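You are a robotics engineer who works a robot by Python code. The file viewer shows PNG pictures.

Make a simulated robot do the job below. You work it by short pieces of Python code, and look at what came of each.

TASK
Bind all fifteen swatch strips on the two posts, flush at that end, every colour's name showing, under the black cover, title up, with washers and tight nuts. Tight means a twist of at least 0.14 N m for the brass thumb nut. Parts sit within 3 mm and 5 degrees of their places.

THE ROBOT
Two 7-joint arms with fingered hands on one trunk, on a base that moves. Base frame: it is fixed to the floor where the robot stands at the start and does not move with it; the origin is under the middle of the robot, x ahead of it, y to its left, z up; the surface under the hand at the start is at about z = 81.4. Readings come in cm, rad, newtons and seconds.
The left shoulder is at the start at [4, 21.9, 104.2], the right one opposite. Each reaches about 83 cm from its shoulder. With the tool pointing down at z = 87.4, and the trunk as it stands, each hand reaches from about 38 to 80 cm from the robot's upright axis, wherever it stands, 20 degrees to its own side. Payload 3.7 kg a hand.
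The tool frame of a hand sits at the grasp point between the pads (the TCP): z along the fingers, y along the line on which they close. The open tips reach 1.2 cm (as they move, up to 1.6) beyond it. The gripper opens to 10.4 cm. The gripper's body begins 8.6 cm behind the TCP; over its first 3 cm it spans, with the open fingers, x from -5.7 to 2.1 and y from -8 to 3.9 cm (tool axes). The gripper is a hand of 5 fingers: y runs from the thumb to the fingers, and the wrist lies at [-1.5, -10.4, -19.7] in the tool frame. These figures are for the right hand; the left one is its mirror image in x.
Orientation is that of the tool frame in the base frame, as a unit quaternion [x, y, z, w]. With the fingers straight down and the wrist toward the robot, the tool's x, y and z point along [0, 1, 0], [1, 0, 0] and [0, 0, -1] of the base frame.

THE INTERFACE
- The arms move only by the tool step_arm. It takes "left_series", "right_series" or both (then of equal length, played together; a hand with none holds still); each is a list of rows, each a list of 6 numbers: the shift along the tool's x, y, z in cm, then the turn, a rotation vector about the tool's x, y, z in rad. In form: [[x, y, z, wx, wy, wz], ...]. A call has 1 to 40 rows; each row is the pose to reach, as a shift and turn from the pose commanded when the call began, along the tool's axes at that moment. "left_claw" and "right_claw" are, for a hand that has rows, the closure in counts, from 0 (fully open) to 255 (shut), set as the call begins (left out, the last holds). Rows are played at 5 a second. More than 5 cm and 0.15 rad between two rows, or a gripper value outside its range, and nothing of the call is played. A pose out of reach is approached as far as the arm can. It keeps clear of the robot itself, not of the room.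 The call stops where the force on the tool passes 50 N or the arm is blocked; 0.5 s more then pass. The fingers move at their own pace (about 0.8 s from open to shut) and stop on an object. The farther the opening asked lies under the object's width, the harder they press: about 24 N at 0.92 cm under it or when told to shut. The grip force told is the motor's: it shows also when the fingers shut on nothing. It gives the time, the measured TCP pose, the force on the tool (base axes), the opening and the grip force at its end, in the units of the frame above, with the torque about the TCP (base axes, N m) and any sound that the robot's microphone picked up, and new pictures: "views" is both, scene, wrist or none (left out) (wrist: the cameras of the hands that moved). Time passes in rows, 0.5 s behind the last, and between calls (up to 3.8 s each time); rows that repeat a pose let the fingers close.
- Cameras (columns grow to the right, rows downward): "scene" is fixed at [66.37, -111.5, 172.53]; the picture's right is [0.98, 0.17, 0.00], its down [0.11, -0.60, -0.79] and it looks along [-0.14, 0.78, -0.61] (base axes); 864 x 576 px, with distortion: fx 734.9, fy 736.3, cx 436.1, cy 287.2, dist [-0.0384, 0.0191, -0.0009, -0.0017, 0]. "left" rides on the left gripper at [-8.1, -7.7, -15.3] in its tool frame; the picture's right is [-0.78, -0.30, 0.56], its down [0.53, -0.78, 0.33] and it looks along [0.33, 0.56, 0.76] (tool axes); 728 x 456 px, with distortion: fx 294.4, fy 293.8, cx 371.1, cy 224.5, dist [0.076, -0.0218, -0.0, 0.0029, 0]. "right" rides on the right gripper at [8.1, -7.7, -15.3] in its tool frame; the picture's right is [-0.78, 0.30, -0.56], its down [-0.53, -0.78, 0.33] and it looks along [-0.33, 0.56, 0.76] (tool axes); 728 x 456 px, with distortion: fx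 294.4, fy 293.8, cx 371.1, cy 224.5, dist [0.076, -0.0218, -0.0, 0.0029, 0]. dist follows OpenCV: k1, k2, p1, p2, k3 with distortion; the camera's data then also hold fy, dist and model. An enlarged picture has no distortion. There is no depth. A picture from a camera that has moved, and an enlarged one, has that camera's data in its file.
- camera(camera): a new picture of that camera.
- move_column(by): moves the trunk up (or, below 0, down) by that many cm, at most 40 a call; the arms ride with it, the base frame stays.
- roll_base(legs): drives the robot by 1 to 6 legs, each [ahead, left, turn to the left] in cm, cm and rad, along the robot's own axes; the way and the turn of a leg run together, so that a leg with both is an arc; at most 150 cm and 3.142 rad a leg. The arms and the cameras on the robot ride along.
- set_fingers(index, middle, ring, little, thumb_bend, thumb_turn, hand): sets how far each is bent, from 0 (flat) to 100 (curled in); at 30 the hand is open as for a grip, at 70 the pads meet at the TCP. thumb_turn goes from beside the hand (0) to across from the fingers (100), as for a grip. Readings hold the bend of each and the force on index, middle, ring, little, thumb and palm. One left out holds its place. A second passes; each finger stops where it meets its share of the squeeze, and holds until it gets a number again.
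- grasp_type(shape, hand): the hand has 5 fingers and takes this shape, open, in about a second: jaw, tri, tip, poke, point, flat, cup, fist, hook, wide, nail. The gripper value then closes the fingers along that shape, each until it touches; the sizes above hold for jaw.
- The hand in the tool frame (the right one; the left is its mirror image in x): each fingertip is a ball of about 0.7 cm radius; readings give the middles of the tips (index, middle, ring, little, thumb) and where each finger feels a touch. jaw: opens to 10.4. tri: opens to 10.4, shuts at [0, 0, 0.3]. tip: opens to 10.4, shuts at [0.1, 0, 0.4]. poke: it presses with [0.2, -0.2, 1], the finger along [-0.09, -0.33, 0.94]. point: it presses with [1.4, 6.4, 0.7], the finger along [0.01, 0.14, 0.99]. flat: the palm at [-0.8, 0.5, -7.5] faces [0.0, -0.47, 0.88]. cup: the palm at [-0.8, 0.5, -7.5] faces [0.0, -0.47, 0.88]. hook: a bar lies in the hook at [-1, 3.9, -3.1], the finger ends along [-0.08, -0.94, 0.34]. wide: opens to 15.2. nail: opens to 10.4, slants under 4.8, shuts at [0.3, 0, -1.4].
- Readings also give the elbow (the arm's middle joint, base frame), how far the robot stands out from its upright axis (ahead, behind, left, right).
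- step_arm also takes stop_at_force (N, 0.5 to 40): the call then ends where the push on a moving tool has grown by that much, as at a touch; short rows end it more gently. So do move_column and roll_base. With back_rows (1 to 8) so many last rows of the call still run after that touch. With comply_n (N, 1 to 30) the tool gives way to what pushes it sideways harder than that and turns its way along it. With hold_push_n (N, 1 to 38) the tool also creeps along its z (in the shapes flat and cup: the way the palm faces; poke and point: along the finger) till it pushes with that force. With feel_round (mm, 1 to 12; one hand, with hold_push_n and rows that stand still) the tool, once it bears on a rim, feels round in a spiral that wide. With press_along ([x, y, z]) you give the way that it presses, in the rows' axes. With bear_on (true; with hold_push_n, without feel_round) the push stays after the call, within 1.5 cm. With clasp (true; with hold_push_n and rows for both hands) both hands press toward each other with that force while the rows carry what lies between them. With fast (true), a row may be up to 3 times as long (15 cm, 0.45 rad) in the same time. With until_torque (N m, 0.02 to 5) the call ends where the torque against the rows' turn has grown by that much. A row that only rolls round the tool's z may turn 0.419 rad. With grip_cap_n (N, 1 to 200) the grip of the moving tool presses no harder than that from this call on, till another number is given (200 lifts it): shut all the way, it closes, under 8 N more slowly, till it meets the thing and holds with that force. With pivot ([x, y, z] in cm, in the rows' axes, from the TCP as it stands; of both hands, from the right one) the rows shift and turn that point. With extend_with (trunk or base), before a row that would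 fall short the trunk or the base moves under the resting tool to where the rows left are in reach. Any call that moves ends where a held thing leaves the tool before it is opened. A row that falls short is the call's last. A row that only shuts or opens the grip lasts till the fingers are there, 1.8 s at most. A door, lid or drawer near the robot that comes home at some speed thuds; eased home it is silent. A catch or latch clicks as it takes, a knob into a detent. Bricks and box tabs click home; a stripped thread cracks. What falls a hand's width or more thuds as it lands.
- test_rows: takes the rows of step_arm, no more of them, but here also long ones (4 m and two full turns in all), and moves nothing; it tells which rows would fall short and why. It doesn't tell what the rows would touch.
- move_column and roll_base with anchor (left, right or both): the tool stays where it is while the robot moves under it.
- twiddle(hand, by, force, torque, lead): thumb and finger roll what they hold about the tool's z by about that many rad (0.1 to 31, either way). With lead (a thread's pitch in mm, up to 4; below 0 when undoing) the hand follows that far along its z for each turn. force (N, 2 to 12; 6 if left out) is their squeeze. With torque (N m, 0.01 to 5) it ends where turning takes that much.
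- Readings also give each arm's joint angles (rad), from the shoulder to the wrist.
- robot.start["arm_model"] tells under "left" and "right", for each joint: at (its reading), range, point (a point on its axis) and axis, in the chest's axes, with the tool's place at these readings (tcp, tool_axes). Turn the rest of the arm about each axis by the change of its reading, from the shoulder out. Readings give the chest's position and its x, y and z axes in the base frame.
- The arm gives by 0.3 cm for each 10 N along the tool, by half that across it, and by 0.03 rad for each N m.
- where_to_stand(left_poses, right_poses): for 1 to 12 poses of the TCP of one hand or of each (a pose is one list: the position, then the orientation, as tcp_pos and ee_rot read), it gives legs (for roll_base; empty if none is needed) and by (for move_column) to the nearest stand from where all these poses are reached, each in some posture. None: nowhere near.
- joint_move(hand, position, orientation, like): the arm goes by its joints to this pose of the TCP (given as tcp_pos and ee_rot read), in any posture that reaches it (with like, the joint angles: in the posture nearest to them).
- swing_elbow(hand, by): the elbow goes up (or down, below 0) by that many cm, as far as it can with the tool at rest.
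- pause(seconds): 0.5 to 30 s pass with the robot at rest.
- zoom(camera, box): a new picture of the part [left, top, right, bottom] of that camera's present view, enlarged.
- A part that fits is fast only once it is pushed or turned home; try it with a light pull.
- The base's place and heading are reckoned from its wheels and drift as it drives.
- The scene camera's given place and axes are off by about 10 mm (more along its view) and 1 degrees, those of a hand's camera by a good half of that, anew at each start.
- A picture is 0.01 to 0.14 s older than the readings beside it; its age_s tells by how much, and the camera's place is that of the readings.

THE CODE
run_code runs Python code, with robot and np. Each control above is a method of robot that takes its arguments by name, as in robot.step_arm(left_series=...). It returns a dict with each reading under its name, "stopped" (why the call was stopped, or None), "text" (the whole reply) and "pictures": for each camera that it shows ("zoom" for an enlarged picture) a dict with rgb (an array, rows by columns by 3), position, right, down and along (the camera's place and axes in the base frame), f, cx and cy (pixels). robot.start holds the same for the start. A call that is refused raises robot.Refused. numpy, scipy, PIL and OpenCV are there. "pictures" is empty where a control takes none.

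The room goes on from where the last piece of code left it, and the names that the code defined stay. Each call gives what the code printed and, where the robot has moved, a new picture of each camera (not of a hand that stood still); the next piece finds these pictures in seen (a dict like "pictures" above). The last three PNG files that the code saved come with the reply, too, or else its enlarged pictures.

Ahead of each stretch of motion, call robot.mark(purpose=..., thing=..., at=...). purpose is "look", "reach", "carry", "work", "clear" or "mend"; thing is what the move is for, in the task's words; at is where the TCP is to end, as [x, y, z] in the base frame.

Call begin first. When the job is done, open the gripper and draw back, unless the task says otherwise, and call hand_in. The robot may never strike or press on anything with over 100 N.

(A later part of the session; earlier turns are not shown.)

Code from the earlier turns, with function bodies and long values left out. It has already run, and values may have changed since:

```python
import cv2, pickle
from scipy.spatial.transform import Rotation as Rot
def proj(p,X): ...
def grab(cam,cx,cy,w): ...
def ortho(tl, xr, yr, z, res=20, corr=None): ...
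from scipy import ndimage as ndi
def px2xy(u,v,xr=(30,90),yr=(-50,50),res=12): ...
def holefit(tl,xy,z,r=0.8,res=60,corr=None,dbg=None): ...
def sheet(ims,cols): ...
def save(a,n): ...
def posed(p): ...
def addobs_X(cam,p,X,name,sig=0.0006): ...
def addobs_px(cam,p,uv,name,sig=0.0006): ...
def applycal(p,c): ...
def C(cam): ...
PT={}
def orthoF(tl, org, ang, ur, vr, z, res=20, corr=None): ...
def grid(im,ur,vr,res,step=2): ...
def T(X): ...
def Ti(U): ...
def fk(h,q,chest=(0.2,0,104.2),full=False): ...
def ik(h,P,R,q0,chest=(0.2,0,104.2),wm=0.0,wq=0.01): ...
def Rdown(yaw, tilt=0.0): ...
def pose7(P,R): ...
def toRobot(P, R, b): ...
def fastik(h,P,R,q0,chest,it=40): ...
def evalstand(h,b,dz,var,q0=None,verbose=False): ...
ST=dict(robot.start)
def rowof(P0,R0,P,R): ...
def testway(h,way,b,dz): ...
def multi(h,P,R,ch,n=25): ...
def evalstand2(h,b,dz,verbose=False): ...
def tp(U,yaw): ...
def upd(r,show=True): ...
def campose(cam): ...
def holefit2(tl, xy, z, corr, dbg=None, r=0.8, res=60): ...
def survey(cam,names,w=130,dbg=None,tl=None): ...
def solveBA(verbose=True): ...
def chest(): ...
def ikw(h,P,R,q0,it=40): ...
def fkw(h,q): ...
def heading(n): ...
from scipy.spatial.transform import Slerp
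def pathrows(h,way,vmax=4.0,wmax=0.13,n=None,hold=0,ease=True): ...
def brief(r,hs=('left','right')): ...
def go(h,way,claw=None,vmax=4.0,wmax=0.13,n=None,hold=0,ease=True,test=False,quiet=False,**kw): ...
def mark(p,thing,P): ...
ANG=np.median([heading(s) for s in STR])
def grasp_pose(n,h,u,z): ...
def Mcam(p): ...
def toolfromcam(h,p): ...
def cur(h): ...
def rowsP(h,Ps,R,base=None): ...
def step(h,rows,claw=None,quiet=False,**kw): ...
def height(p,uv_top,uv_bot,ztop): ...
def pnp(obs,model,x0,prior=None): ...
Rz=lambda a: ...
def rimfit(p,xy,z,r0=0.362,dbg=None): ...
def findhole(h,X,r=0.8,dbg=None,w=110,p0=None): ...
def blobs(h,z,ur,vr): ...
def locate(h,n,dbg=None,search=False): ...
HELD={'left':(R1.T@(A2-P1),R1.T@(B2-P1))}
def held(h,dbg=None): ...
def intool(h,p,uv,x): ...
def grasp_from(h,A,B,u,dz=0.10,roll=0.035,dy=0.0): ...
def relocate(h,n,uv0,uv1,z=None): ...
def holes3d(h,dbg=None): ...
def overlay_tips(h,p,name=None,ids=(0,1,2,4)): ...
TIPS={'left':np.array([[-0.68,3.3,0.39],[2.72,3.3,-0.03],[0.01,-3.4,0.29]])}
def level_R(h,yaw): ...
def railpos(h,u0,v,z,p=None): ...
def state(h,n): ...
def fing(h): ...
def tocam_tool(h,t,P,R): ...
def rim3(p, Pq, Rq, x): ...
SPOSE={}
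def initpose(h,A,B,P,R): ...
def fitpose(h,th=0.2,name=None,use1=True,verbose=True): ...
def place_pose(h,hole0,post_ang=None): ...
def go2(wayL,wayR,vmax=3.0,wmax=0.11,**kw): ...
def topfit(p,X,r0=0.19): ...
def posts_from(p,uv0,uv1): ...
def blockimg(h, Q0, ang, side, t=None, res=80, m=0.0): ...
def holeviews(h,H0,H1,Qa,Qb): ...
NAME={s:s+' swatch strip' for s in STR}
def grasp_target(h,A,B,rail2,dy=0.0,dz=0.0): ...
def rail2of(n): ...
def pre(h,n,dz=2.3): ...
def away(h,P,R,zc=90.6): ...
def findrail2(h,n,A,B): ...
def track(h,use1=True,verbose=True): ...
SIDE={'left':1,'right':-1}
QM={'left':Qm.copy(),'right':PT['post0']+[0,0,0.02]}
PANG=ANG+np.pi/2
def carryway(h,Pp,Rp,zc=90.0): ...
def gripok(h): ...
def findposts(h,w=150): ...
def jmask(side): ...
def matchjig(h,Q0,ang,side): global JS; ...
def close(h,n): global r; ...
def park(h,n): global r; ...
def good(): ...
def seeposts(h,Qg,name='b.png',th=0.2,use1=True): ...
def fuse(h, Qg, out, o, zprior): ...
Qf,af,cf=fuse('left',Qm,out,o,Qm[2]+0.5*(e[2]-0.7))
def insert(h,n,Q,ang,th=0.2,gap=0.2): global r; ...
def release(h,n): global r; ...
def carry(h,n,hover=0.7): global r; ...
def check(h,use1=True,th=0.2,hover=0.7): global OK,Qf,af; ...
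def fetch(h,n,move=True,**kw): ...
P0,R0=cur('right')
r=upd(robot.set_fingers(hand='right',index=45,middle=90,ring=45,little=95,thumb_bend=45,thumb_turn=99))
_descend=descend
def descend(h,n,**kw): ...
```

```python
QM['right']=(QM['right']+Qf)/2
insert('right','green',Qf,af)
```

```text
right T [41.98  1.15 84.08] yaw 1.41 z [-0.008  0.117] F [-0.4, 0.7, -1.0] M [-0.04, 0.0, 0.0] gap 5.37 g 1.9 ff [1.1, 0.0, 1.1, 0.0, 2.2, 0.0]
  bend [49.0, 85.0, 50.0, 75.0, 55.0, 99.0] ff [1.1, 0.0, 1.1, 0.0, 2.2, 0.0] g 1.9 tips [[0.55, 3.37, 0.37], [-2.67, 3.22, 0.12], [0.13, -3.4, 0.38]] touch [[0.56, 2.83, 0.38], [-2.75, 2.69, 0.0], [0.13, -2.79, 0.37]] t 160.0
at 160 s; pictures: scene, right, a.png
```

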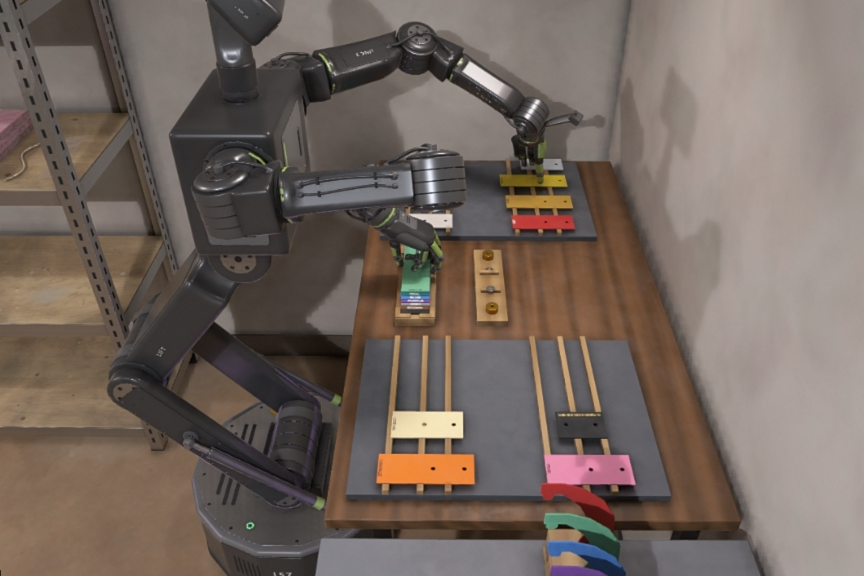

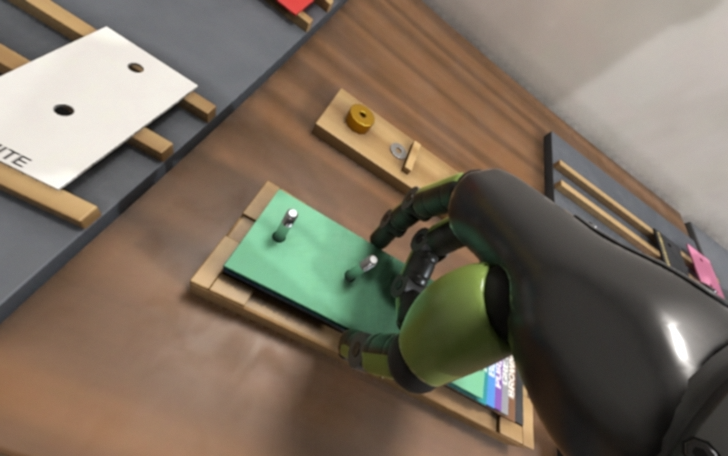

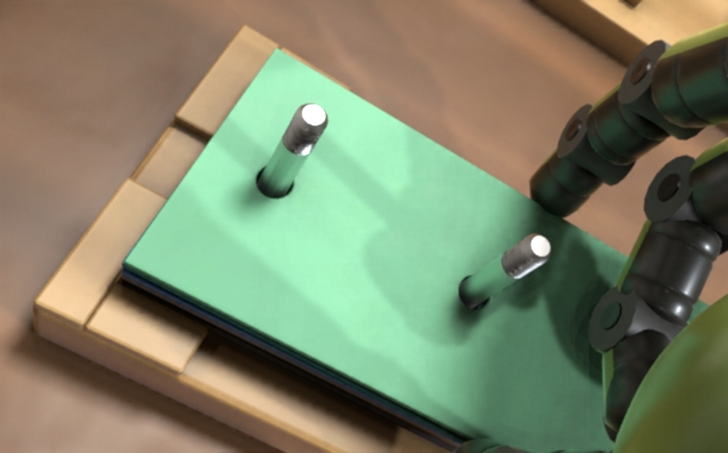

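```python
release('right','green');COUNT=6
park('right','orange')
r=upd(robot.set_fingers(hand='right',middle=96,little=96))
def descend(h,n,dy=0.0,dz=0.0):
    global r
    b_=ST[h+'_bend'];assert all(43<=b_[i]<=47.5 for i in (0,2,4)),b_
    _descend(h,n,dy=dy,dz=dz)
    P1,R1=cur(h);err=np.mean([(P1+R1@t)[2] for t in TIPS[h]])-PT[n+'0'][2]+0.11-dz;print('height error',round(err,3))
    if abs(err)>0.075:
        r=step(h,rowsP(h,[P1-[0,0,err]],R1,(P1,R1)),quiet=True);state(h,n)
def close(h,n):
    global r
    r=upd(robot.set_fingers(hand=h,index=53,ring=53,thumb_bend=53));fing(h)
    HELD[h]=state(h,n);initpose(h,*HELD[h],*cur(h))
fetch('left','yellow',move=False)
if OK: insert('left','yellow',Qf,af)
```

```text
bend [45.0, 85.0, 45.0, 75.0, 51.0, 99.0] ff [0.1, 0.0, 0.0, 0.0, 0.0, 0.1] g 0.0 tips [[0.61, 3.93, 0.4], [-2.7, 4.0, 0.12], [0.15, -4.18, 0.33]] touch [] t 161.1
Traceback (most recent call last):
  File "code85", line 3, in <module>
    park('right','orange')
    ~~~~^^^^^^^^^^^^^^^^^^
  File "code76", line 15, in park
    r=go(h,away(h,Pr,Rr),vmax=4,wmax=0.125,test=True)
  File "code23", line 34, in go
    if 'every row is in reach' not in t: raise RuntimeError(t)
                                         ^^^^^^^^^^^^^^^^^^^^^
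RuntimeError: right hand would fall short: row 6, 7, 8, 9, 10, 11, 12, 13, 14, 15, 16, 17 (row 6: joint 4 at its end (1 is at the shoulder); short by 2.2 cm and 0.07 rad; another posture of the arm reaches the last pose; with extend_with the robot looks for a place from which the rows are in reach)
right fingertips at the last pose, as now bent (base frame): [[54.7, -46.3, 84.9], [51.7, -41.1, 87.6], [51.4, -46.9, 84.8], [49.7, -42.5, 86.3], [52.9, -38.4, 84.9]]
at 161 s; pictures: scene, right
```

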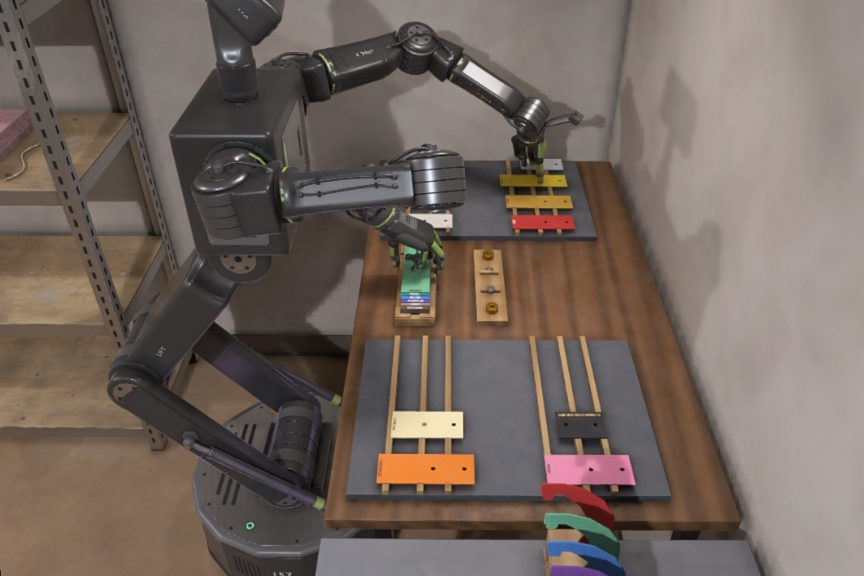

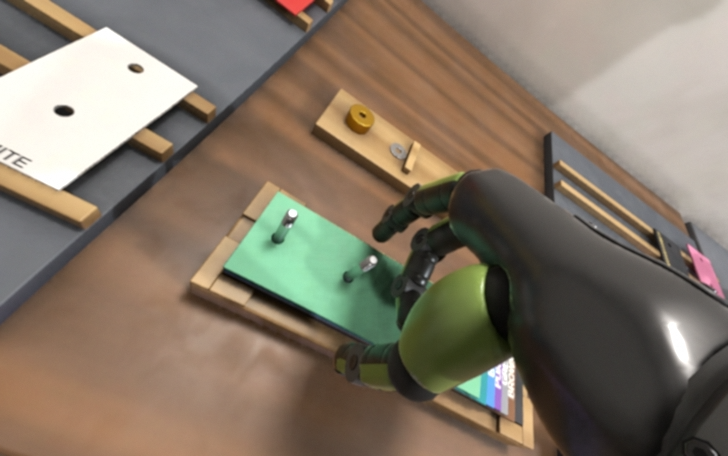

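```python
def rfrac(s,L): return float(np.clip(s*max(1,L/26),0,1))
def away(h,P,R,zc=90.4,bow=0):
    P0,R0=cur(h);sl=Slerp([0,1],Rot.from_matrix([R0,R]));a=np.r_[P0[:2],zc];b_=np.r_[P[:2],zc];L=np.linalg.norm(b_-a) if bow else 0
    w=[(np.r_[P0[:2],max(88.8,P0[2]+1.5)],R0)]
    for s,rr,dz in ((0.12,0.1,0),(0.3,0.32,0),(0.5,0.55,0),(0.88,0.96,-1.5)):
        w.append((a+(b_-a)*s+Ti([bow*np.sin(np.pi*s**0.8),0,dz]),sl(rfrac(rr,L)).as_matrix()))
    return w+[(P,R)]
def carryway(h,Pp,Rp,zc=90.0,bow=0):
    P0,R0=cur(h);sl=Slerp([0,1],Rot.from_matrix([Rp,R0]));a=np.r_[Pp[:2],zc];b_=np.r_[P0[:2],zc];L=np.linalg.norm(b_-a) if bow else 0
    w=[(np.r_[P0[:2],84.6],R0)] if P0[2]<84 else []
    for s,rr,dz in ((0.94,0.96,-2.2),(0.55,0.5,0.3),(0.3,0.27,0.2),(0.1,0.06,0)):
        w.append((a+(b_-a)*s+Ti([bow*np.sin(np.pi*s**0.8),0,dz]),sl(rfrac(rr,L)).as_matrix()))
    return w+[(Pp+[0,0,1.0],Rp),(Pp,Rp)]
def gobow(h,f,**kw):
    for bow in (0,2,4,7,10):
        try: return go(h,f(bow),test=True,**kw)
        except RuntimeError as ex: print('bow',bow,str(ex)[:150])
    raise RuntimeError('no way')
def park(h,n):
    global r
    Pr,Rr=pre(h,n);mark('reach',NAME[n],Pr)
    r=gobow(h,lambda b:away(h,Pr,Rr,bow=b),vmax=4,wmax=0.125)
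def carry(h,n,hover=0.7):
    global r
    Pp,Rp=place_pose(h,QM[h]+Ti([SIDE[h]*0.22,0,hover]),PANG)
    mark('carry',NAME[n],Pp)
    r=gobow(h,lambda b:carryway(h,Pp,Rp,bow=b),vmax=3.4,wmax=0.115);fing(h)
    assert not r['stopped']
def descend(h,n,dy=0.0,dz=0.0):
    global r
    y=np.abs(np.array(ST[h+'_fingertips'])[[0,2,4],1]);assert (y>3.7).all() and (y<4.35).all(),y
    _descend(h,n,dy=dy,dz=dz)
    P1,R1=cur(h);err=np.mean([(P1+R1@t)[2] for t in TIPS[h]])-PT[n+'0'][2]+0.11-dz;print('height error',round(err,3))
    if abs(err)>0.075:
        r=step(h,rowsP(h,[P1-[0,0,err]],R1,(P1,R1)),quiet=True);state(h,n)
def close(h,n):
    global r
    r=upd(robot.set_fingers(hand=h,index=53,ring=53,thumb_bend=53));fing(h)
    HELD[h]=state(h,n);initpose(h,*HELD[h],*cur(h))
park('right','orange')
r=upd(robot.set_fingers(hand='right',middle=96,little=96))
fetch('left','yellow',move=False)
if OK: insert('left','yellow',Qf,af)
```

```text
bow 0 right hand would fall short: row 6, 7, 8, 9, 10, 11, 12, 13, 14, 15, 16 (row 6: joint 4 at its end (1 is at the shoulder); short by 1.1 cm and 0.035 r
right T [ 45.89 -50.61  85.2 ] yaw -90.01 z [0.123 0.016] F [0.1, -0.2, 0.0] M [-0.01, 0.02, -0.02] gap 6.55 g 0.1 ff [0.0, 0.0, 0.1, 0.0, 0.0, 0.1]
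yellow rim 0.373 0.378 inl 0.9 0.78 z 82.521
rail 3 [73.62 73.61]
left T [70.76 38.45 82.74] yaw 90.28 z [0.123 0.025] F [-0.5, 0.0, 0.7] M [0.05, 0.02, -0.01] gap 6.51 g 0.0 ff [0.0, 0.0, 0.0, 0.0, 0.0, 0.0]
yellow rim 0.376 0.37 inl 0.9 0.71 z 82.511
  holes in tool [-5.626 -0.023  0.946] [-0.867 -0.007  0.343] tips rel top [-0.05, -0.11, -0.03]
height error 0.024
  bend [49.0, 90.0, 50.0, 95.0, 53.0, 98.0] ff [1.2, 0.0, 1.1, 0.1, 2.2, 0.1] g 2.3 tips [[-0.6, 3.43, 0.34], [2.86, 3.29, 0.11], [-0.4, -3.44, 0.42]] touch [[-0.71, 2.79, 0.44], [2.65, 2.75, 0.11], [-0.38, -2.82, 0.36]] t 171.9
yellow rim 0.374 0.371 inl 1.0 0.61 z 82.475
  holes in tool [-5.523  0.224  0.942] [-0.768  0.048  0.339] tips rel top [-0.01, -0.21, -0.14]
left T [42.07  1.83 87.8 ] yaw -182.08 z [-0.022  0.128] F [-0.4, -0.6, -0.2] M [0.01, 0.01, 0.01] gap 5.31 g 3.0 ff [1.4, 0.0, 1.4, 0.0, 2.6, 0.1]
  bend [49.0, 90.0, 51.0, 95.0, 53.0, 98.0] ff [1.4, 0.0, 1.4, 0.0, 2.6, 0.1] g 3.0 tips [[-0.6, 3.43, 0.34], [2.77, 3.23, 0.02], [-0.4, -3.44, 0.42]] touch [[-0.7, 2.86, 0.48], [2.72, 2.71, 0.08], [-0.45, -2.76, 0.42]] t 176.1
track: change [-0.023  0.015  0.012 -0.002  0.02 ] cost 0.7 holes 2
jig match 0.79 shift [ 0.088 -0.     0.   ]
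flats [(array([-0.152, -0.048,  0.   ]), 50, 44), (array([-0.136, -4.801,  0.   ]), 55, 51)]
posts [42.01   7.476 86.82 ] yaw 0.08 cost 1.0
hole0-post [-0.094 -0.02   0.764]
OK False
at 176 s; pictures: scene, right, left, b.png
```

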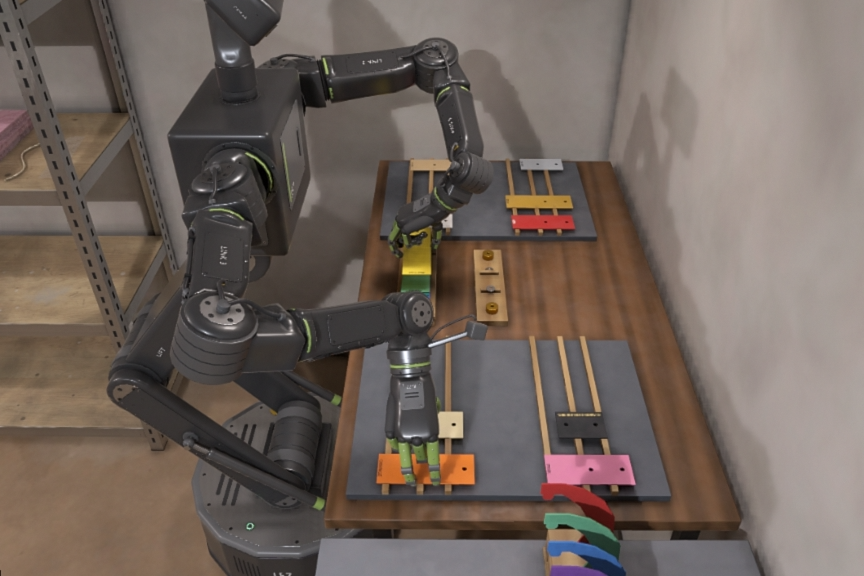

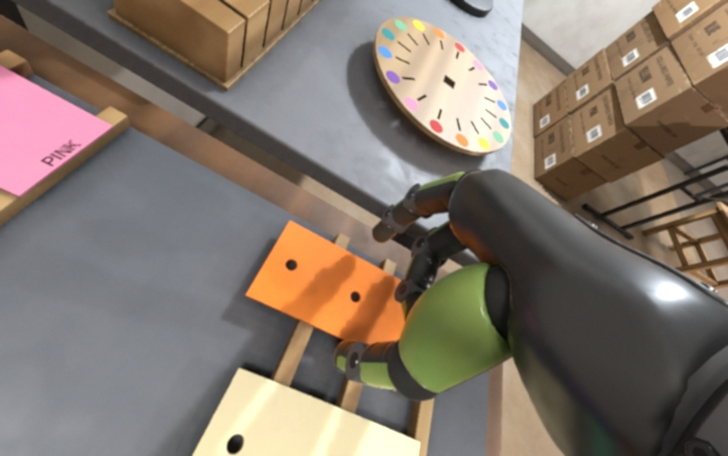

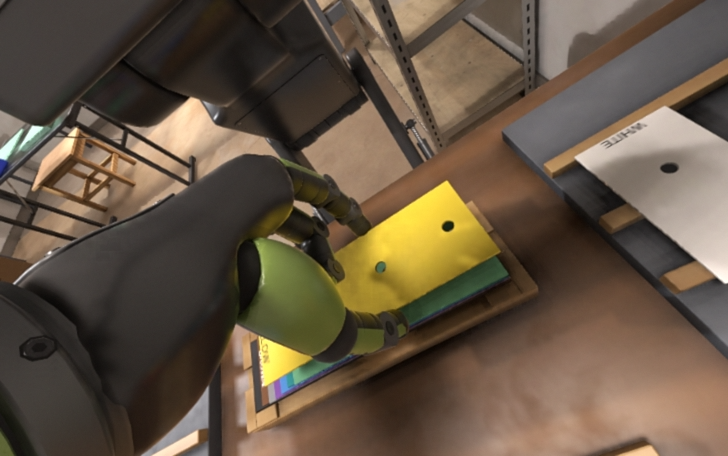

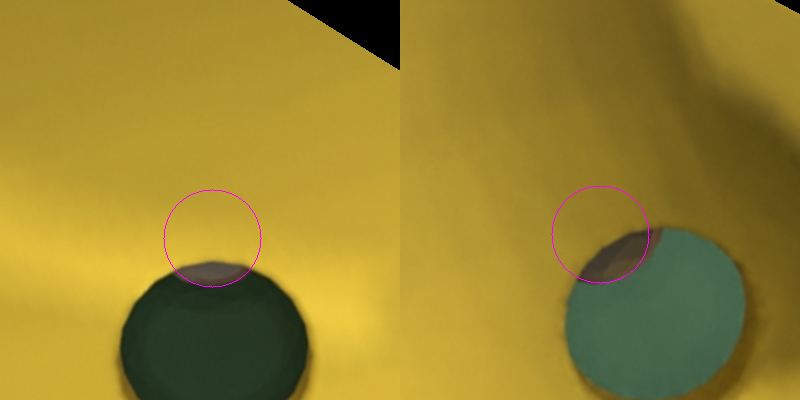

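```python
def nudge(h,n,Q,hover=0.58):
    global r
    Pp,Rp=place_pose(h,Q+Ti([SIDE[h]*0.2,0,hover]),PANG);mark('carry',NAME[n],Pp)
    r=step(h,rowsP(h,[Pp],Rp),quiet=True)
_matchjig=matchjig
JB={'left':Ti([-0.10,-0.045,0]),'right':Ti([-0.06,0.01,0])}
def matchjig(h,Q0,ang,side):
    Q,im=_matchjig(h,Q0,ang,side);return Q+JB[h],im
nudge('left','yellow',Qf+Ti([0.04,0,0]))
check('left',hover=0.58)
if OK: insert('left','yellow',Qf,af)
```

```text
weak hole -4.797 0.46 0.392
track: change [ 0.002  0.001 -0.    -0.     0.   ] cost 0.0 holes 1
jig match 0.76 shift [ 0.138 -0.038  0.   ]
flats [(array([-0.024, -0.016,  0.   ]), 244, 183), (array([ 0.004, -4.809,  0.   ]), 123, 108)]
posts [42.149  7.422 86.936] yaw 0.14 cost 0.9
hole0-post [ 0.284 -0.014  0.651]
OK False
at 177 s; pictures: scene, b.png
```

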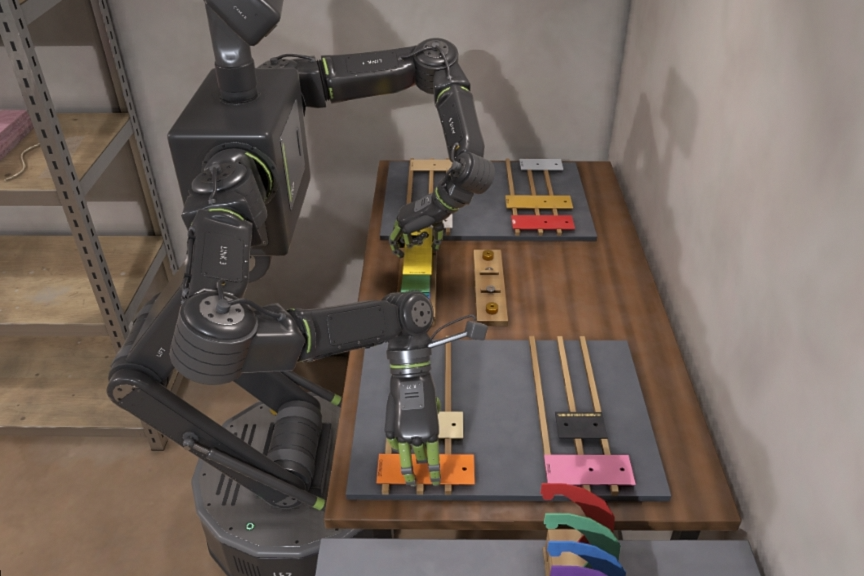

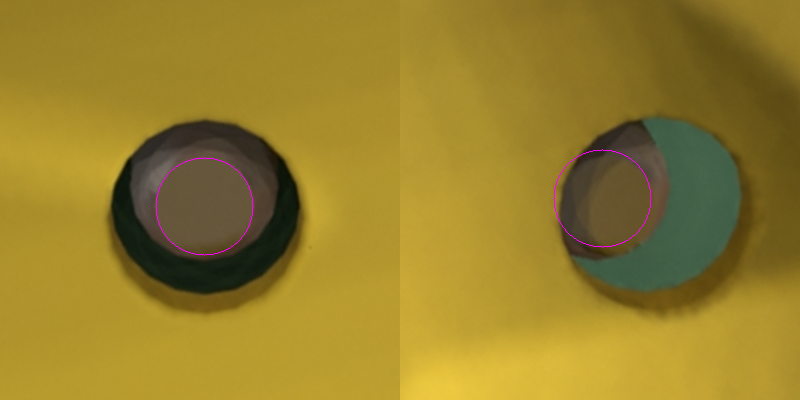

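```python
insert('left','yellow',Qf,(af+PANG)/2)
```

```text
left T [42.08  1.94 84.29] yaw -183.13 z [-0.016  0.122] F [0.3, 0.1, 0.2] M [-0.02, 0.0, 0.01] gap 5.31 g 2.8 ff [1.5, 0.1, 1.4, 0.0, 2.7, 0.0]
  bend [49.0, 90.0, 51.0, 95.0, 53.0, 98.0] ff [1.5, 0.1, 1.4, 0.0, 2.7, 0.0] g 2.8 tips [[-0.6, 3.43, 0.34], [2.77, 3.23, 0.02], [-0.4, -3.44, 0.42]] touch [[-0.63, 2.87, 0.4], [2.84, 2.76, 0.13], [-0.41, -2.75, 0.34]] t 179.1
at 179 s; pictures: scene, left, a.png
```

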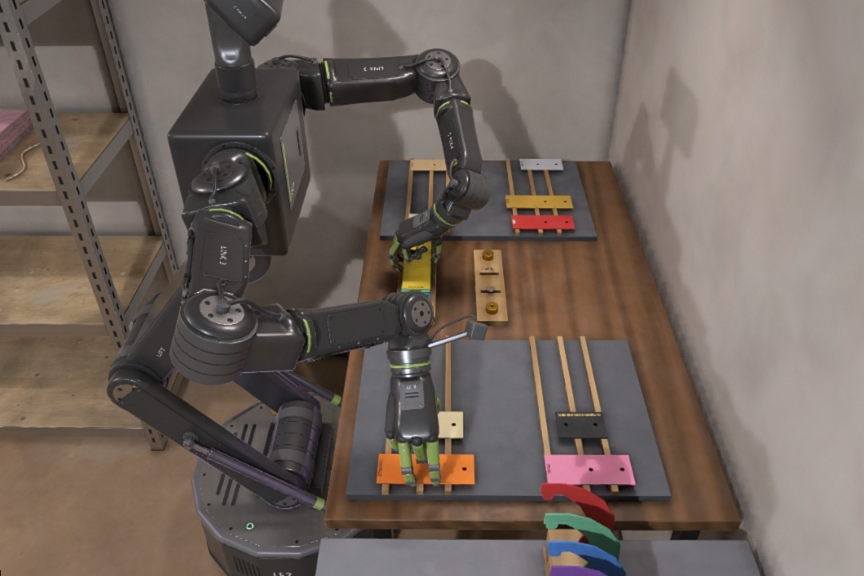

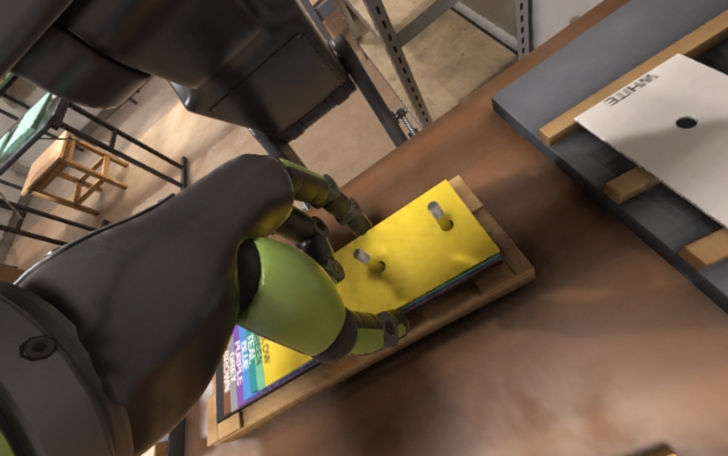

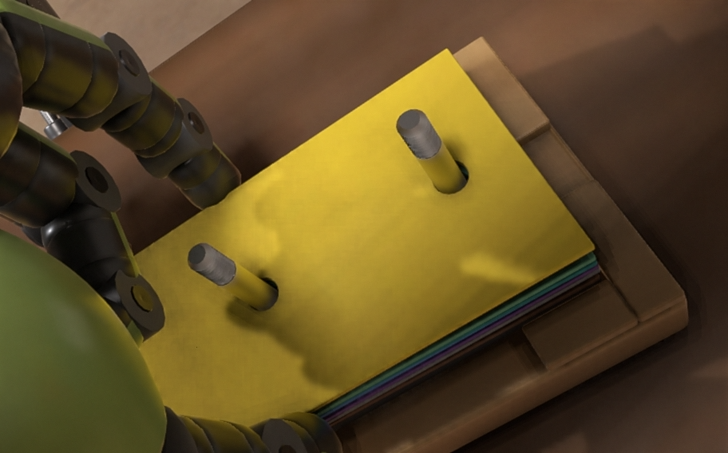

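```python
mark('clear',NAME['yellow'],cur('left')[0]+[0,0,6])
r=upd(robot.set_fingers(hand='left',index=45,ring=45,thumb_bend=45,thumb_turn=100));fing('left');COUNT=7
def thumbx(h):
    TIPS[h][2,0]=np.clip(0.8*ST[h+'_fingertips'][4][0],-0.3,0.3)
def grasp_target(h,A,B,rail2,dy=0.0,dz=0.0):
    d=A-B;sg=1 if h=='left' else -1;e=(np.arctan2(d[1],d[0])-ANG)*sg
    need=(2.68-abs(TIPS[h][1,0]-TIPS[h][2,0]))/7.2
    e=np.clip(e,max(need,-0.02),0.05)*sg
    R=level_R(h,ANG+e+sg*np.pi/2)
    tT=np.array([T(t) for t in TIPS[h]@R.T]);u=rail2-(tT[1,0]+tT[2,0])/2+0.07
    a,b_=T(A),T(B);v=a[1]+(u-a[0])*(a[1]-b_[1])/(a[0]-b_[0])
    return Ti([u,v+dy,a[2]-0.11-tT[0,2]+dz]),R
def fetch(h,n,move=True,**kw):
    thumbx(h)
    if move: park(h,n)
    descend(h,n,**kw);close(h,n);gripok(h)
    carry(h,n);check(h)
def check(h,use1=True,th=0.2,hover=0.7):
    global Qf,af,OK
    Pq,Rq,P1,R1,ch,nh=track(h,use1)
    Qm,im=matchjig(h,QM[h],PANG,SIDE[h]);H0=P1+R1@Pq
    out,o=seeposts(h,Qm,th=th,use1=use1)
    Qf,af,cf=fuse(h,Qm,out,o,Qm[2]+0.5*(H0[2]-Qm[2]-hover));e=H0-Qf;print('hole0-post',T(e))
    OK=nh==(2 if use1 else 1) and out[0][1]>110 and cf<4 and np.linalg.norm((Qf-Qm)[:2])<0.14 and np.abs(ch[:3]).max()<0.25 and np.abs(ch[3:]).max()<0.03 and th+0.15<e[2]<1.15
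    print('OK',OK)
fetch('left','gold')
if OK: insert('left','gold',Qf,af)
```

```text
bend [45.0, 90.0, 45.0, 95.0, 44.0, 100.0] ff [0.0, 0.0, 0.0, 0.0, 0.0, 0.1] g 0.0 tips [[-0.65, 3.88, 0.37], [2.72, 3.88, 0.06], [-0.03, -4.02, 0.22]] touch [] t 180.3
left T [71.   28.12 85.18] yaw 89.95 z [0.123 0.023] F [0.3, -0.1, -0.1] M [0.01, 0.01, 0.0] gap 6.51 g 0.0 ff [0.0, 0.0, 0.0, 0.1, 0.1, 0.0]
gold rim 0.376 0.388 inl 1.0 0.69 z 82.611
rail 3 [73.53 73.54]
left T [70.75 28.3  82.72] yaw 89.88 z [0.121 0.024] F [0.0, 0.5, -0.6] M [0.02, 0.02, -0.03] gap 6.44 g 0.1 ff [0.0, 0.1, 0.0, 0.0, 0.1, 0.0]
gold rim 0.376 0.377 inl 1.0 0.75 z 82.535
  holes in tool [-5.566  0.113  0.877] [-0.806  0.106  0.284] tips rel top [-0.09, -0.29, -0.06]
height error -0.022
  bend [49.0, 90.0, 50.0, 95.0, 46.0, 100.0] ff [0.9, 0.0, 1.1, 0.1, 2.0, 0.0] g 2.1 tips [[-0.58, 3.38, 0.36], [2.71, 3.31, 0.14], [0.02, -3.58, 0.37]] touch [[-0.68, 2.77, 0.45], [2.67, 2.65, 0.09], [-0.06, -2.79, 0.5]] t 187.3
gold rim 0.376 0.377 inl 1.0 0.85 z 82.53
  holes in tool [-5.609  0.119  0.929] [-0.85   0.023  0.335] tips rel top [-0.04, -0.23, -0.16]
left T [42.13  2.01 87.72] yaw -181.15 z [-0.026  0.129] F [0.0, 0.0, -0.7] M [-0.02, -0.02, 0.03] gap 5.38 g 1.8 ff [0.8, 0.1, 1.4, 0.0, 2.2, 0.0]
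  bend [49.0, 90.0, 51.0, 95.0, 46.0, 100.0] ff [0.8, 0.1, 1.4, 0.0, 2.2, 0.0] g 1.8 tips [[-0.58, 3.38, 0.36], [2.7, 3.24, 0.08], [0.02, -3.58, 0.37]] touch [[-0.67, 2.81, 0.32], [2.74, 2.78, 0.07], [0.04, -2.75, 0.37]] t 191.3
weak hole -4.797 0.22 0.411
track: change [-0.031  0.     0.001  0.     0.   ] cost 0.0 holes 1
jig match 0.78 shift [0.013 0.075 0.   ]
flats [(array([-0.036,  0.06 ,  0.   ]), 131, 106), (array([-0.016, -4.789,  0.   ]), 144, 126)]
posts [42.065  7.599 87.047] yaw 0.1 cost 2.6
hole0-post [0.059 0.126 0.494]
OK False
at 191 s; pictures: scene, left, b.png
```

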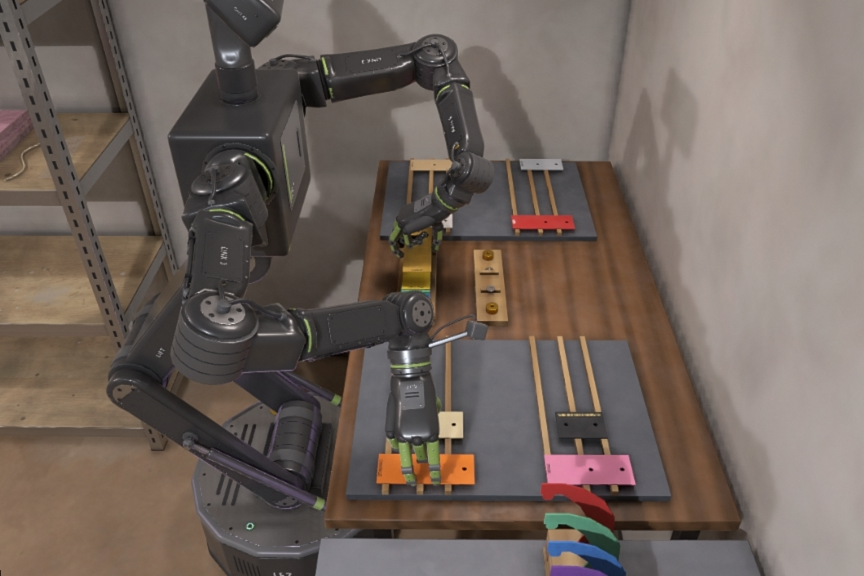

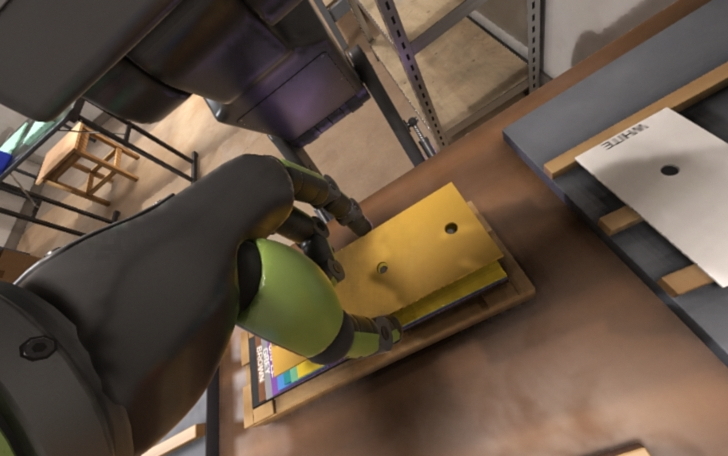

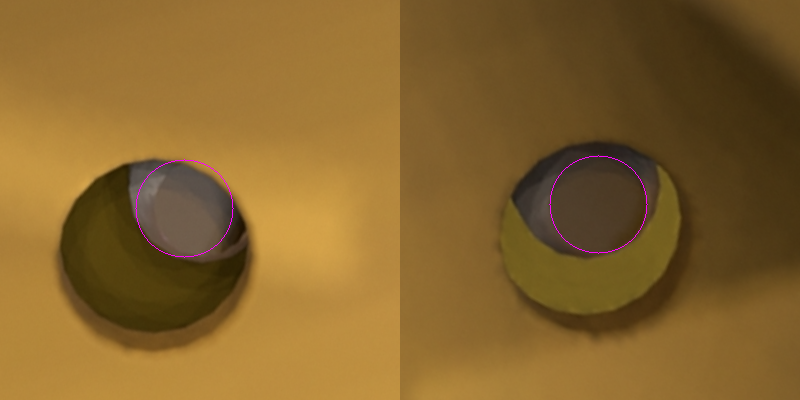

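```python
def grads(im):
    g=cv2.GaussianBlur(np.sqrt(im.astype(np.float32)),(0,0),1.8)
    return np.stack([cv2.Sobel(g[...,i],cv2.CV_32F,1,0) for i in range(3)],-1),np.stack([cv2.Sobel(g[...,i],cv2.CV_32F,0,1) for i in range(3)],-1)
DD=np.stack([np.cos(np.arange(90)*np.pi/45),np.sin(np.arange(90)*np.pi/45)],1)
def arcscore(gx,gy,arcs,m,ap=1.0,cap=3.0):
    S=np.zeros((2*m+1,2*m+1),np.float32)
    for c,rad,sel,w in arcs:
        for d in DD[sel]:
            G=(np.minimum(np.linalg.norm(gx*d[0]+gy*d[1],axis=2),cap)-0.7*np.minimum(np.linalg.norm(gx*d[1]-gy*d[0],axis=2),cap))*ap
            px=np.round(c+d*rad).astype(int);S+=w*G[px[1]-m:px[1]+m+1,px[0]-m:px[0]+m+1]
    return S
def aperture(q,xy,z=0.,th=0.2,res=250,m=75):
    """hole centre from the outline of what shows through it"""
    im=ortho([q],(xy[0]-.9,xy[0]+.9001),(xy[1]-.9,xy[1]+.9001),z,res);n=im.shape[0];o=q['position'];gx,gy=grads(im)
    def topx(dz):
        X=np.r_[xy,z+dz];s=(z-o[2])/(X[2]-o[2]);d=(o+(X-o)*s)[:2]-xy;return np.array([n/2-d[1]*res-.5,n/2-d[0]*res-.5]),s
    c1,s1=topx(-0.02);c2,s2=topx(-th+0.02);tw=(c2-c1)/np.linalg.norm(c2-c1)
    S=arcscore(gx,gy,[(c1,0.361*s1*res,DD@tw>0.1,1),(c2,0.361*s2*res,DD@tw<-0.1,1)],m,cap=8)
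    i,j=np.unravel_index(S.argmax(),S.shape);return np.array(xy)-np.array([i-m,j-m])/res,float(S.max())
def rim3(p,Pq,Rq,x,th=0.2):
    q=dict(p);q['position']=Rq.T@(p['position']-Pq)
    for k in ['right','down','along']: q[k]=Rq.T@p[k]
    xa,sc=aperture(q,np.array([x,0.]),th=TH)
    xy,rad,inl=rimfit(q,xa,0.,r0=0.376)
    print('   hole',x,'aperture',xa.round(3),round(sc),'rim',xy.round(3),round(rad,3),round(inl,2))
    if inl<0.8 or np.linalg.norm(xy-xa)>0.03: xy,rad,inl=xa,0.378,(0.7 if sc>150 else 0.)
    return proj(q,np.r_[xy,0.]),rad,inl
TH=0.2
def seeposts(h,Qg,zprior,name='b.png',th=0.2,use1=True):
    Pq,Rq=SPOSE[h];p0=campose(h);P1,R1=toolfromcam(h,p0);q=C(h)(p0);o=q['position'];Rw=R1@Rq
    dq=np.array([np.cos(PANG),np.sin(PANG),0]);res=250;SS=[];ims=[];m=75
    for x in ([0,-4.797] if use1 else [0]):
        H=P1+R1@Pq+x*Rw[:,0];Q=Qg+x*dq
        t=C(h)(grab(h,*proj(q,H),70));im=orthoF([t],Q,ANG,(-.8,.8),(-.8,.8),Q[2],res);n=im.shape[0]
        def topx(X):
            Y=o+(X-o)*(Q[2]-o[2])/(X[2]-o[2]);d=T(Y-Q);return np.array([n/2-d[1]*res-.5,n/2-d[0]*res-.5]),(Q[2]-o[2])/(X[2]-o[2])
        yy,xx=np.mgrid[:n,:n];ap=np.ones((n,n),bool)
        for X in (H,H-th*Rw[:,2]):
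            c,s=topx(X);ap&=np.hypot(xx-c[0],yy-c[1])<0.335*s*res
        gx,gy=grads(im);c2,s2=topx(Q-[0,0,0.1]);c1=topx(Q)[0];tw=(c2-c1)/np.linalg.norm(c2-c1)
        SS.append((arcscore(gx,gy,[(c1,0.198*res,np.ones(90,bool),0.6),(c2,0.298*s2*res,DD@tw<0.2,1.5)],m,ap,cap=5),Q,c1,c2));ims.append(im)
    g=np.arange(-.2,.2001,.004);U,V=np.meshgrid(g,g,indexing='ij');best=None
    for dz in np.arange(-.25,.251,.02):
      for dy in (-0.004,0,0.004):
        tot=-((U**2+V**2)/0.07**2+((Qg[2]+dz-zprior)/0.09)**2+(dy/0.003)**2)*4;sh=[]
        for k,(S,Q,c1,c2) in enumerate(SS):
            par=T(Q-o)[:2]*dz/(o[2]-Q[2]);a=U+par[0]+k*4.797*dy;b_=V+par[1]
            tot=tot+ndi.map_coordinates(S,[m-a*res,m-b_*res],order=1,mode='nearest');sh.append((a,b_))
        i=np.unravel_index(tot.argmax(),tot.shape)
        if best is None or tot[i]>best[0]: best=(tot[i],U[i],V[i],dz,dy,[(a[i],b_[i]) for a,b_ in sh])
    for im,(S,Q,c1,c2),(a,b_) in zip(ims,SS,best[5]):
        for c,rad in ((c1,0.198),(c2,0.298)): cv2.circle(im,(int(round(c[0]-b_*res)),int(round(c[1]-a*res))),int(rad*res),(255,0,255),1)
    save(sheet(ims,2),name);print('posts: score %.0f du %.3f dv %.3f dz %.2f dyaw %.3f'%best[:5])
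    return Qg+Ti(best[1:4]),PANG+best[4],best[0]
def check(h,use1=True,th=0.2,hover=0.7):
    global Qf,af,OK
    Pq,Rq,P1,R1,ch,nh=track(h,use1)
    Qm,im=matchjig(h,QM[h],PANG,SIDE[h]);H0=P1+R1@Pq
    Qf,af,sc=seeposts(h,Qm,Qm[2]+0.5*(H0[2]-Qm[2]-hover),th=th,use1=use1);e=H0-Qf;print('hole0-post',T(e))
    OK=nh==(2 if use1 else 1) and sc>200 and np.linalg.norm((Qf-Qm)[:2])<0.14 and np.abs(ch[:3]).max()<0.25 and np.abs(ch[3:]).max()<0.03 and th+0.15<e[2]<1.15
    print('OK',OK)
check('left')
```

```text
hole 0 aperture [-0.004 -0.004] 309 rim [-0.  0.] 0.38 0.72
   hole -4.797 aperture [-4.809 -0.028] 221 rim [-4.777 -0.027] 0.395 0.58
track: change [ 0.003 -0.039 -0.014 -0.002  0.004] cost 0.4 holes 2
jig match 0.77 shift [0.013 0.075 0.   ]
posts: score 463 du -0.056 dv -0.008 dz -0.11 dyaw 0.004
hole0-post [0.157 0.179 0.738]
OK True
at 191 s; pictures: b.png
```

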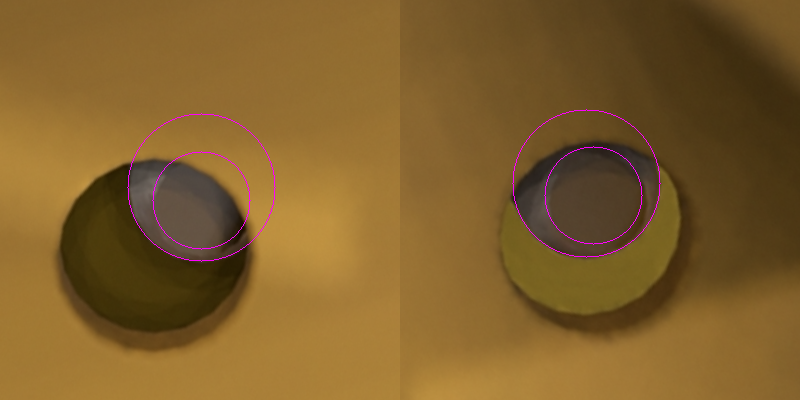

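```python
insert('left','gold',Qf,af)
```

```text
left T [41.99  1.95 84.52] yaw -181.28 z [-0.026  0.121] F [0.1, -0.5, -0.3] M [0.01, -0.01, -0.05] gap 5.17 g 1.1 ff [0.4, 0.0, 1.0, 0.1, 1.0, 0.0]
  bend [50.0, 90.0, 52.0, 95.0, 54.0, 100.0] ff [0.4, 0.0, 1.0, 0.1, 1.0, 0.0] g 1.1 tips [[-0.59, 3.31, 0.42], [2.78, 3.12, 0.02], [-0.03, -3.31, 0.34]] touch [[-0.68, 2.74, 0.32], [2.83, 2.63, 0.28], [0.09, -2.78, 0.36]] t 193.8
at 194 s; pictures: scene, left, a.png
```

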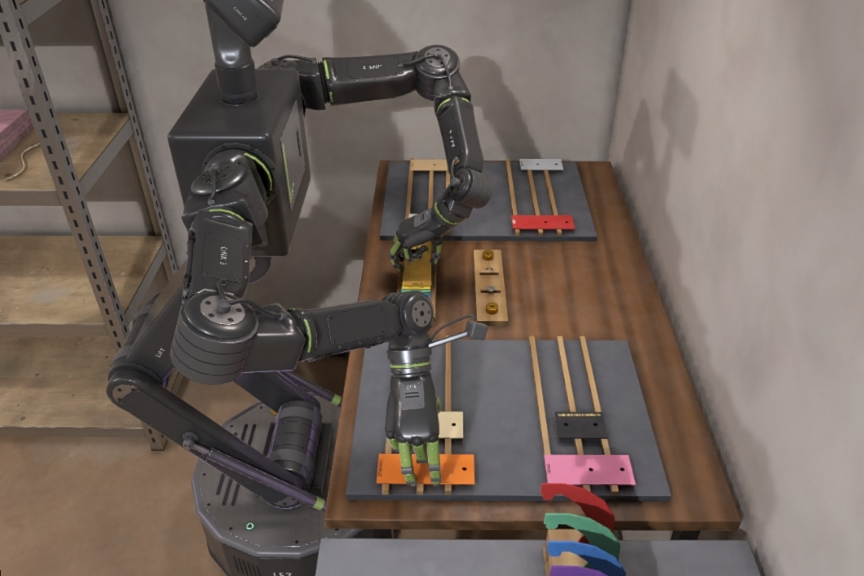

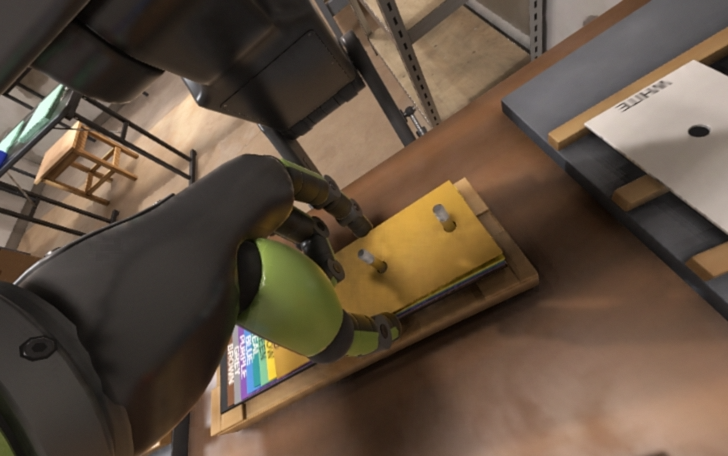

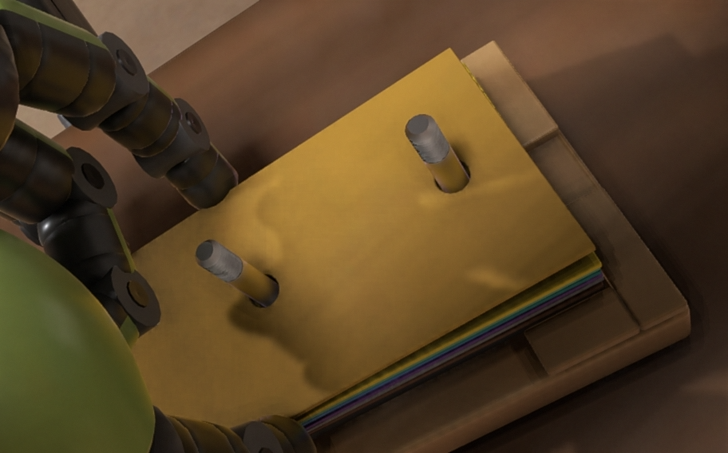

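```python
release('left','gold');COUNT=8
thumbx('left');park('left','red')
r=upd(robot.set_fingers(hand='left',middle=97));fing('right')
fetch('right','orange',move=False)
```

```text
bend [45.0, 90.0, 46.0, 95.0, 45.0, 100.0] ff [0.0, 0.0, 0.0, 0.1, 0.0, 0.0] g 0.0 tips [[-0.62, 3.94, 0.42], [2.81, 3.88, 0.0], [-0.15, -4.03, 0.34]] touch [] t 195.1
left T [71.   19.07 85.06] yaw 90.19 z [0.119 0.027] F [0.1, 0.7, 0.0] M [-0.01, 0.01, -0.01] gap 6.53 g 0.1 ff [0.0, 0.0, 0.0, 0.0, 0.0, 0.1]
  bend [45.0, 89.0, 45.0, 77.0, 52.0, 99.0] ff [0.0, 0.0, 0.0, 0.0, 0.0, 0.0] g 0.0 tips [[0.61, 3.93, 0.4], [-2.7, 4.0, 0.12], [0.04, -4.15, 0.36]] touch [] t 199.7
orange rim 0.381 0.378 inl 1.0 0.99 z 82.544
rail 3 [48.54 48.55]
right T [ 45.59 -50.4   82.74] yaw -89.67 z [0.119 0.017] F [-0.6, 0.1, 1.0] M [-0.03, 0.02, -0.05] gap 6.51 g 0.1 ff [0.0, 0.1, 0.0, 0.0, 0.0, 0.0]
orange rim 0.38 0.384 inl 1.0 0.12 z 82.808
  holes in tool [ 5.29  -0.001  0.566] [ 0.533 -0.217 -0.009] tips rel top [-0.38, -0.5, -0.44]
height error -0.276
orange rim 0.376 0.381 inl 1.0 0.88 z 82.663
  holes in tool [5.23  0.023 1.083] [ 0.47  -0.006  0.492] tips rel top [0.11, -0.02, 0.07]
  bend [49.0, 89.0, 50.0, 77.0, 55.0, 100.0] ff [1.0, 0.1, 1.1, 0.1, 2.1, 0.0] g 2.3 tips [[0.59, 3.39, 0.4], [-2.7, 3.34, 0.12], [0.14, -3.43, 0.32]] touch [[0.63, 2.78, 0.46], [-2.75, 2.64, 0.1], [-0.01, -2.86, 0.56]] t 203.0
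orange rim 0.38 0.385 inl 1.0 0.92 z 82.666
  holes in tool [5.227 0.204 1.091] [0.468 0.064 0.501] tips rel top [0.12, -0.01, 0.13]
bow 0 right hand would fall short: row 7, 8, 9, 10, 11, 12, 13, 14, 15, 16, 17, 18, 19, 20 (row 7: joint 4 at its end (1 is at the shoulder); short by 1.1 c
STOPPED: stopped in row 8 (right hand): the held thing left the tool; the commanded pose is now the measured one
right T [ 45.87 -36.38  89.7 ] yaw -89.64 z [0.124 0.019] F [0.1, -0.4, 0.2] M [0.02, -0.01, 0.04] gap 4.88 g 0.1 ff [0.0, 0.0, 0.0, 0.0, 0.0, 0.0]
['stopped in row 8 (right hand): the held thing left the tool; the commanded pose is now the measured one']
  bend [51.0, 89.0, 53.0, 77.0, 55.0, 100.0] ff [0.0, 0.0, 0.0, 0.0, 0.0, 0.0] g 0.1 tips [[0.61, 3.17, 0.43], [-2.7, 3.02, 0.11], [0.16, -3.19, 0.36]] touch [] t 204.9
Traceback (most recent call last):
  File "code92", line 5, in <module>
    fetch('right','orange',move=False)
    ~~~~~^^^^^^^^^^^^^^^^^^^^^^^^^^^^^
  File "code89", line 18, in fetch
    carry(h,n);check(h)
    ~~~~~^^^^^
  File "code86", line 29, in carry
    assert not r['stopped']
           ^^^^^^^^^^^^^^^^
AssertionError
at 205 s; pictures: scene, right, left, 906_zoom.png, 910_zoom.png, 911_zoom.png
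```

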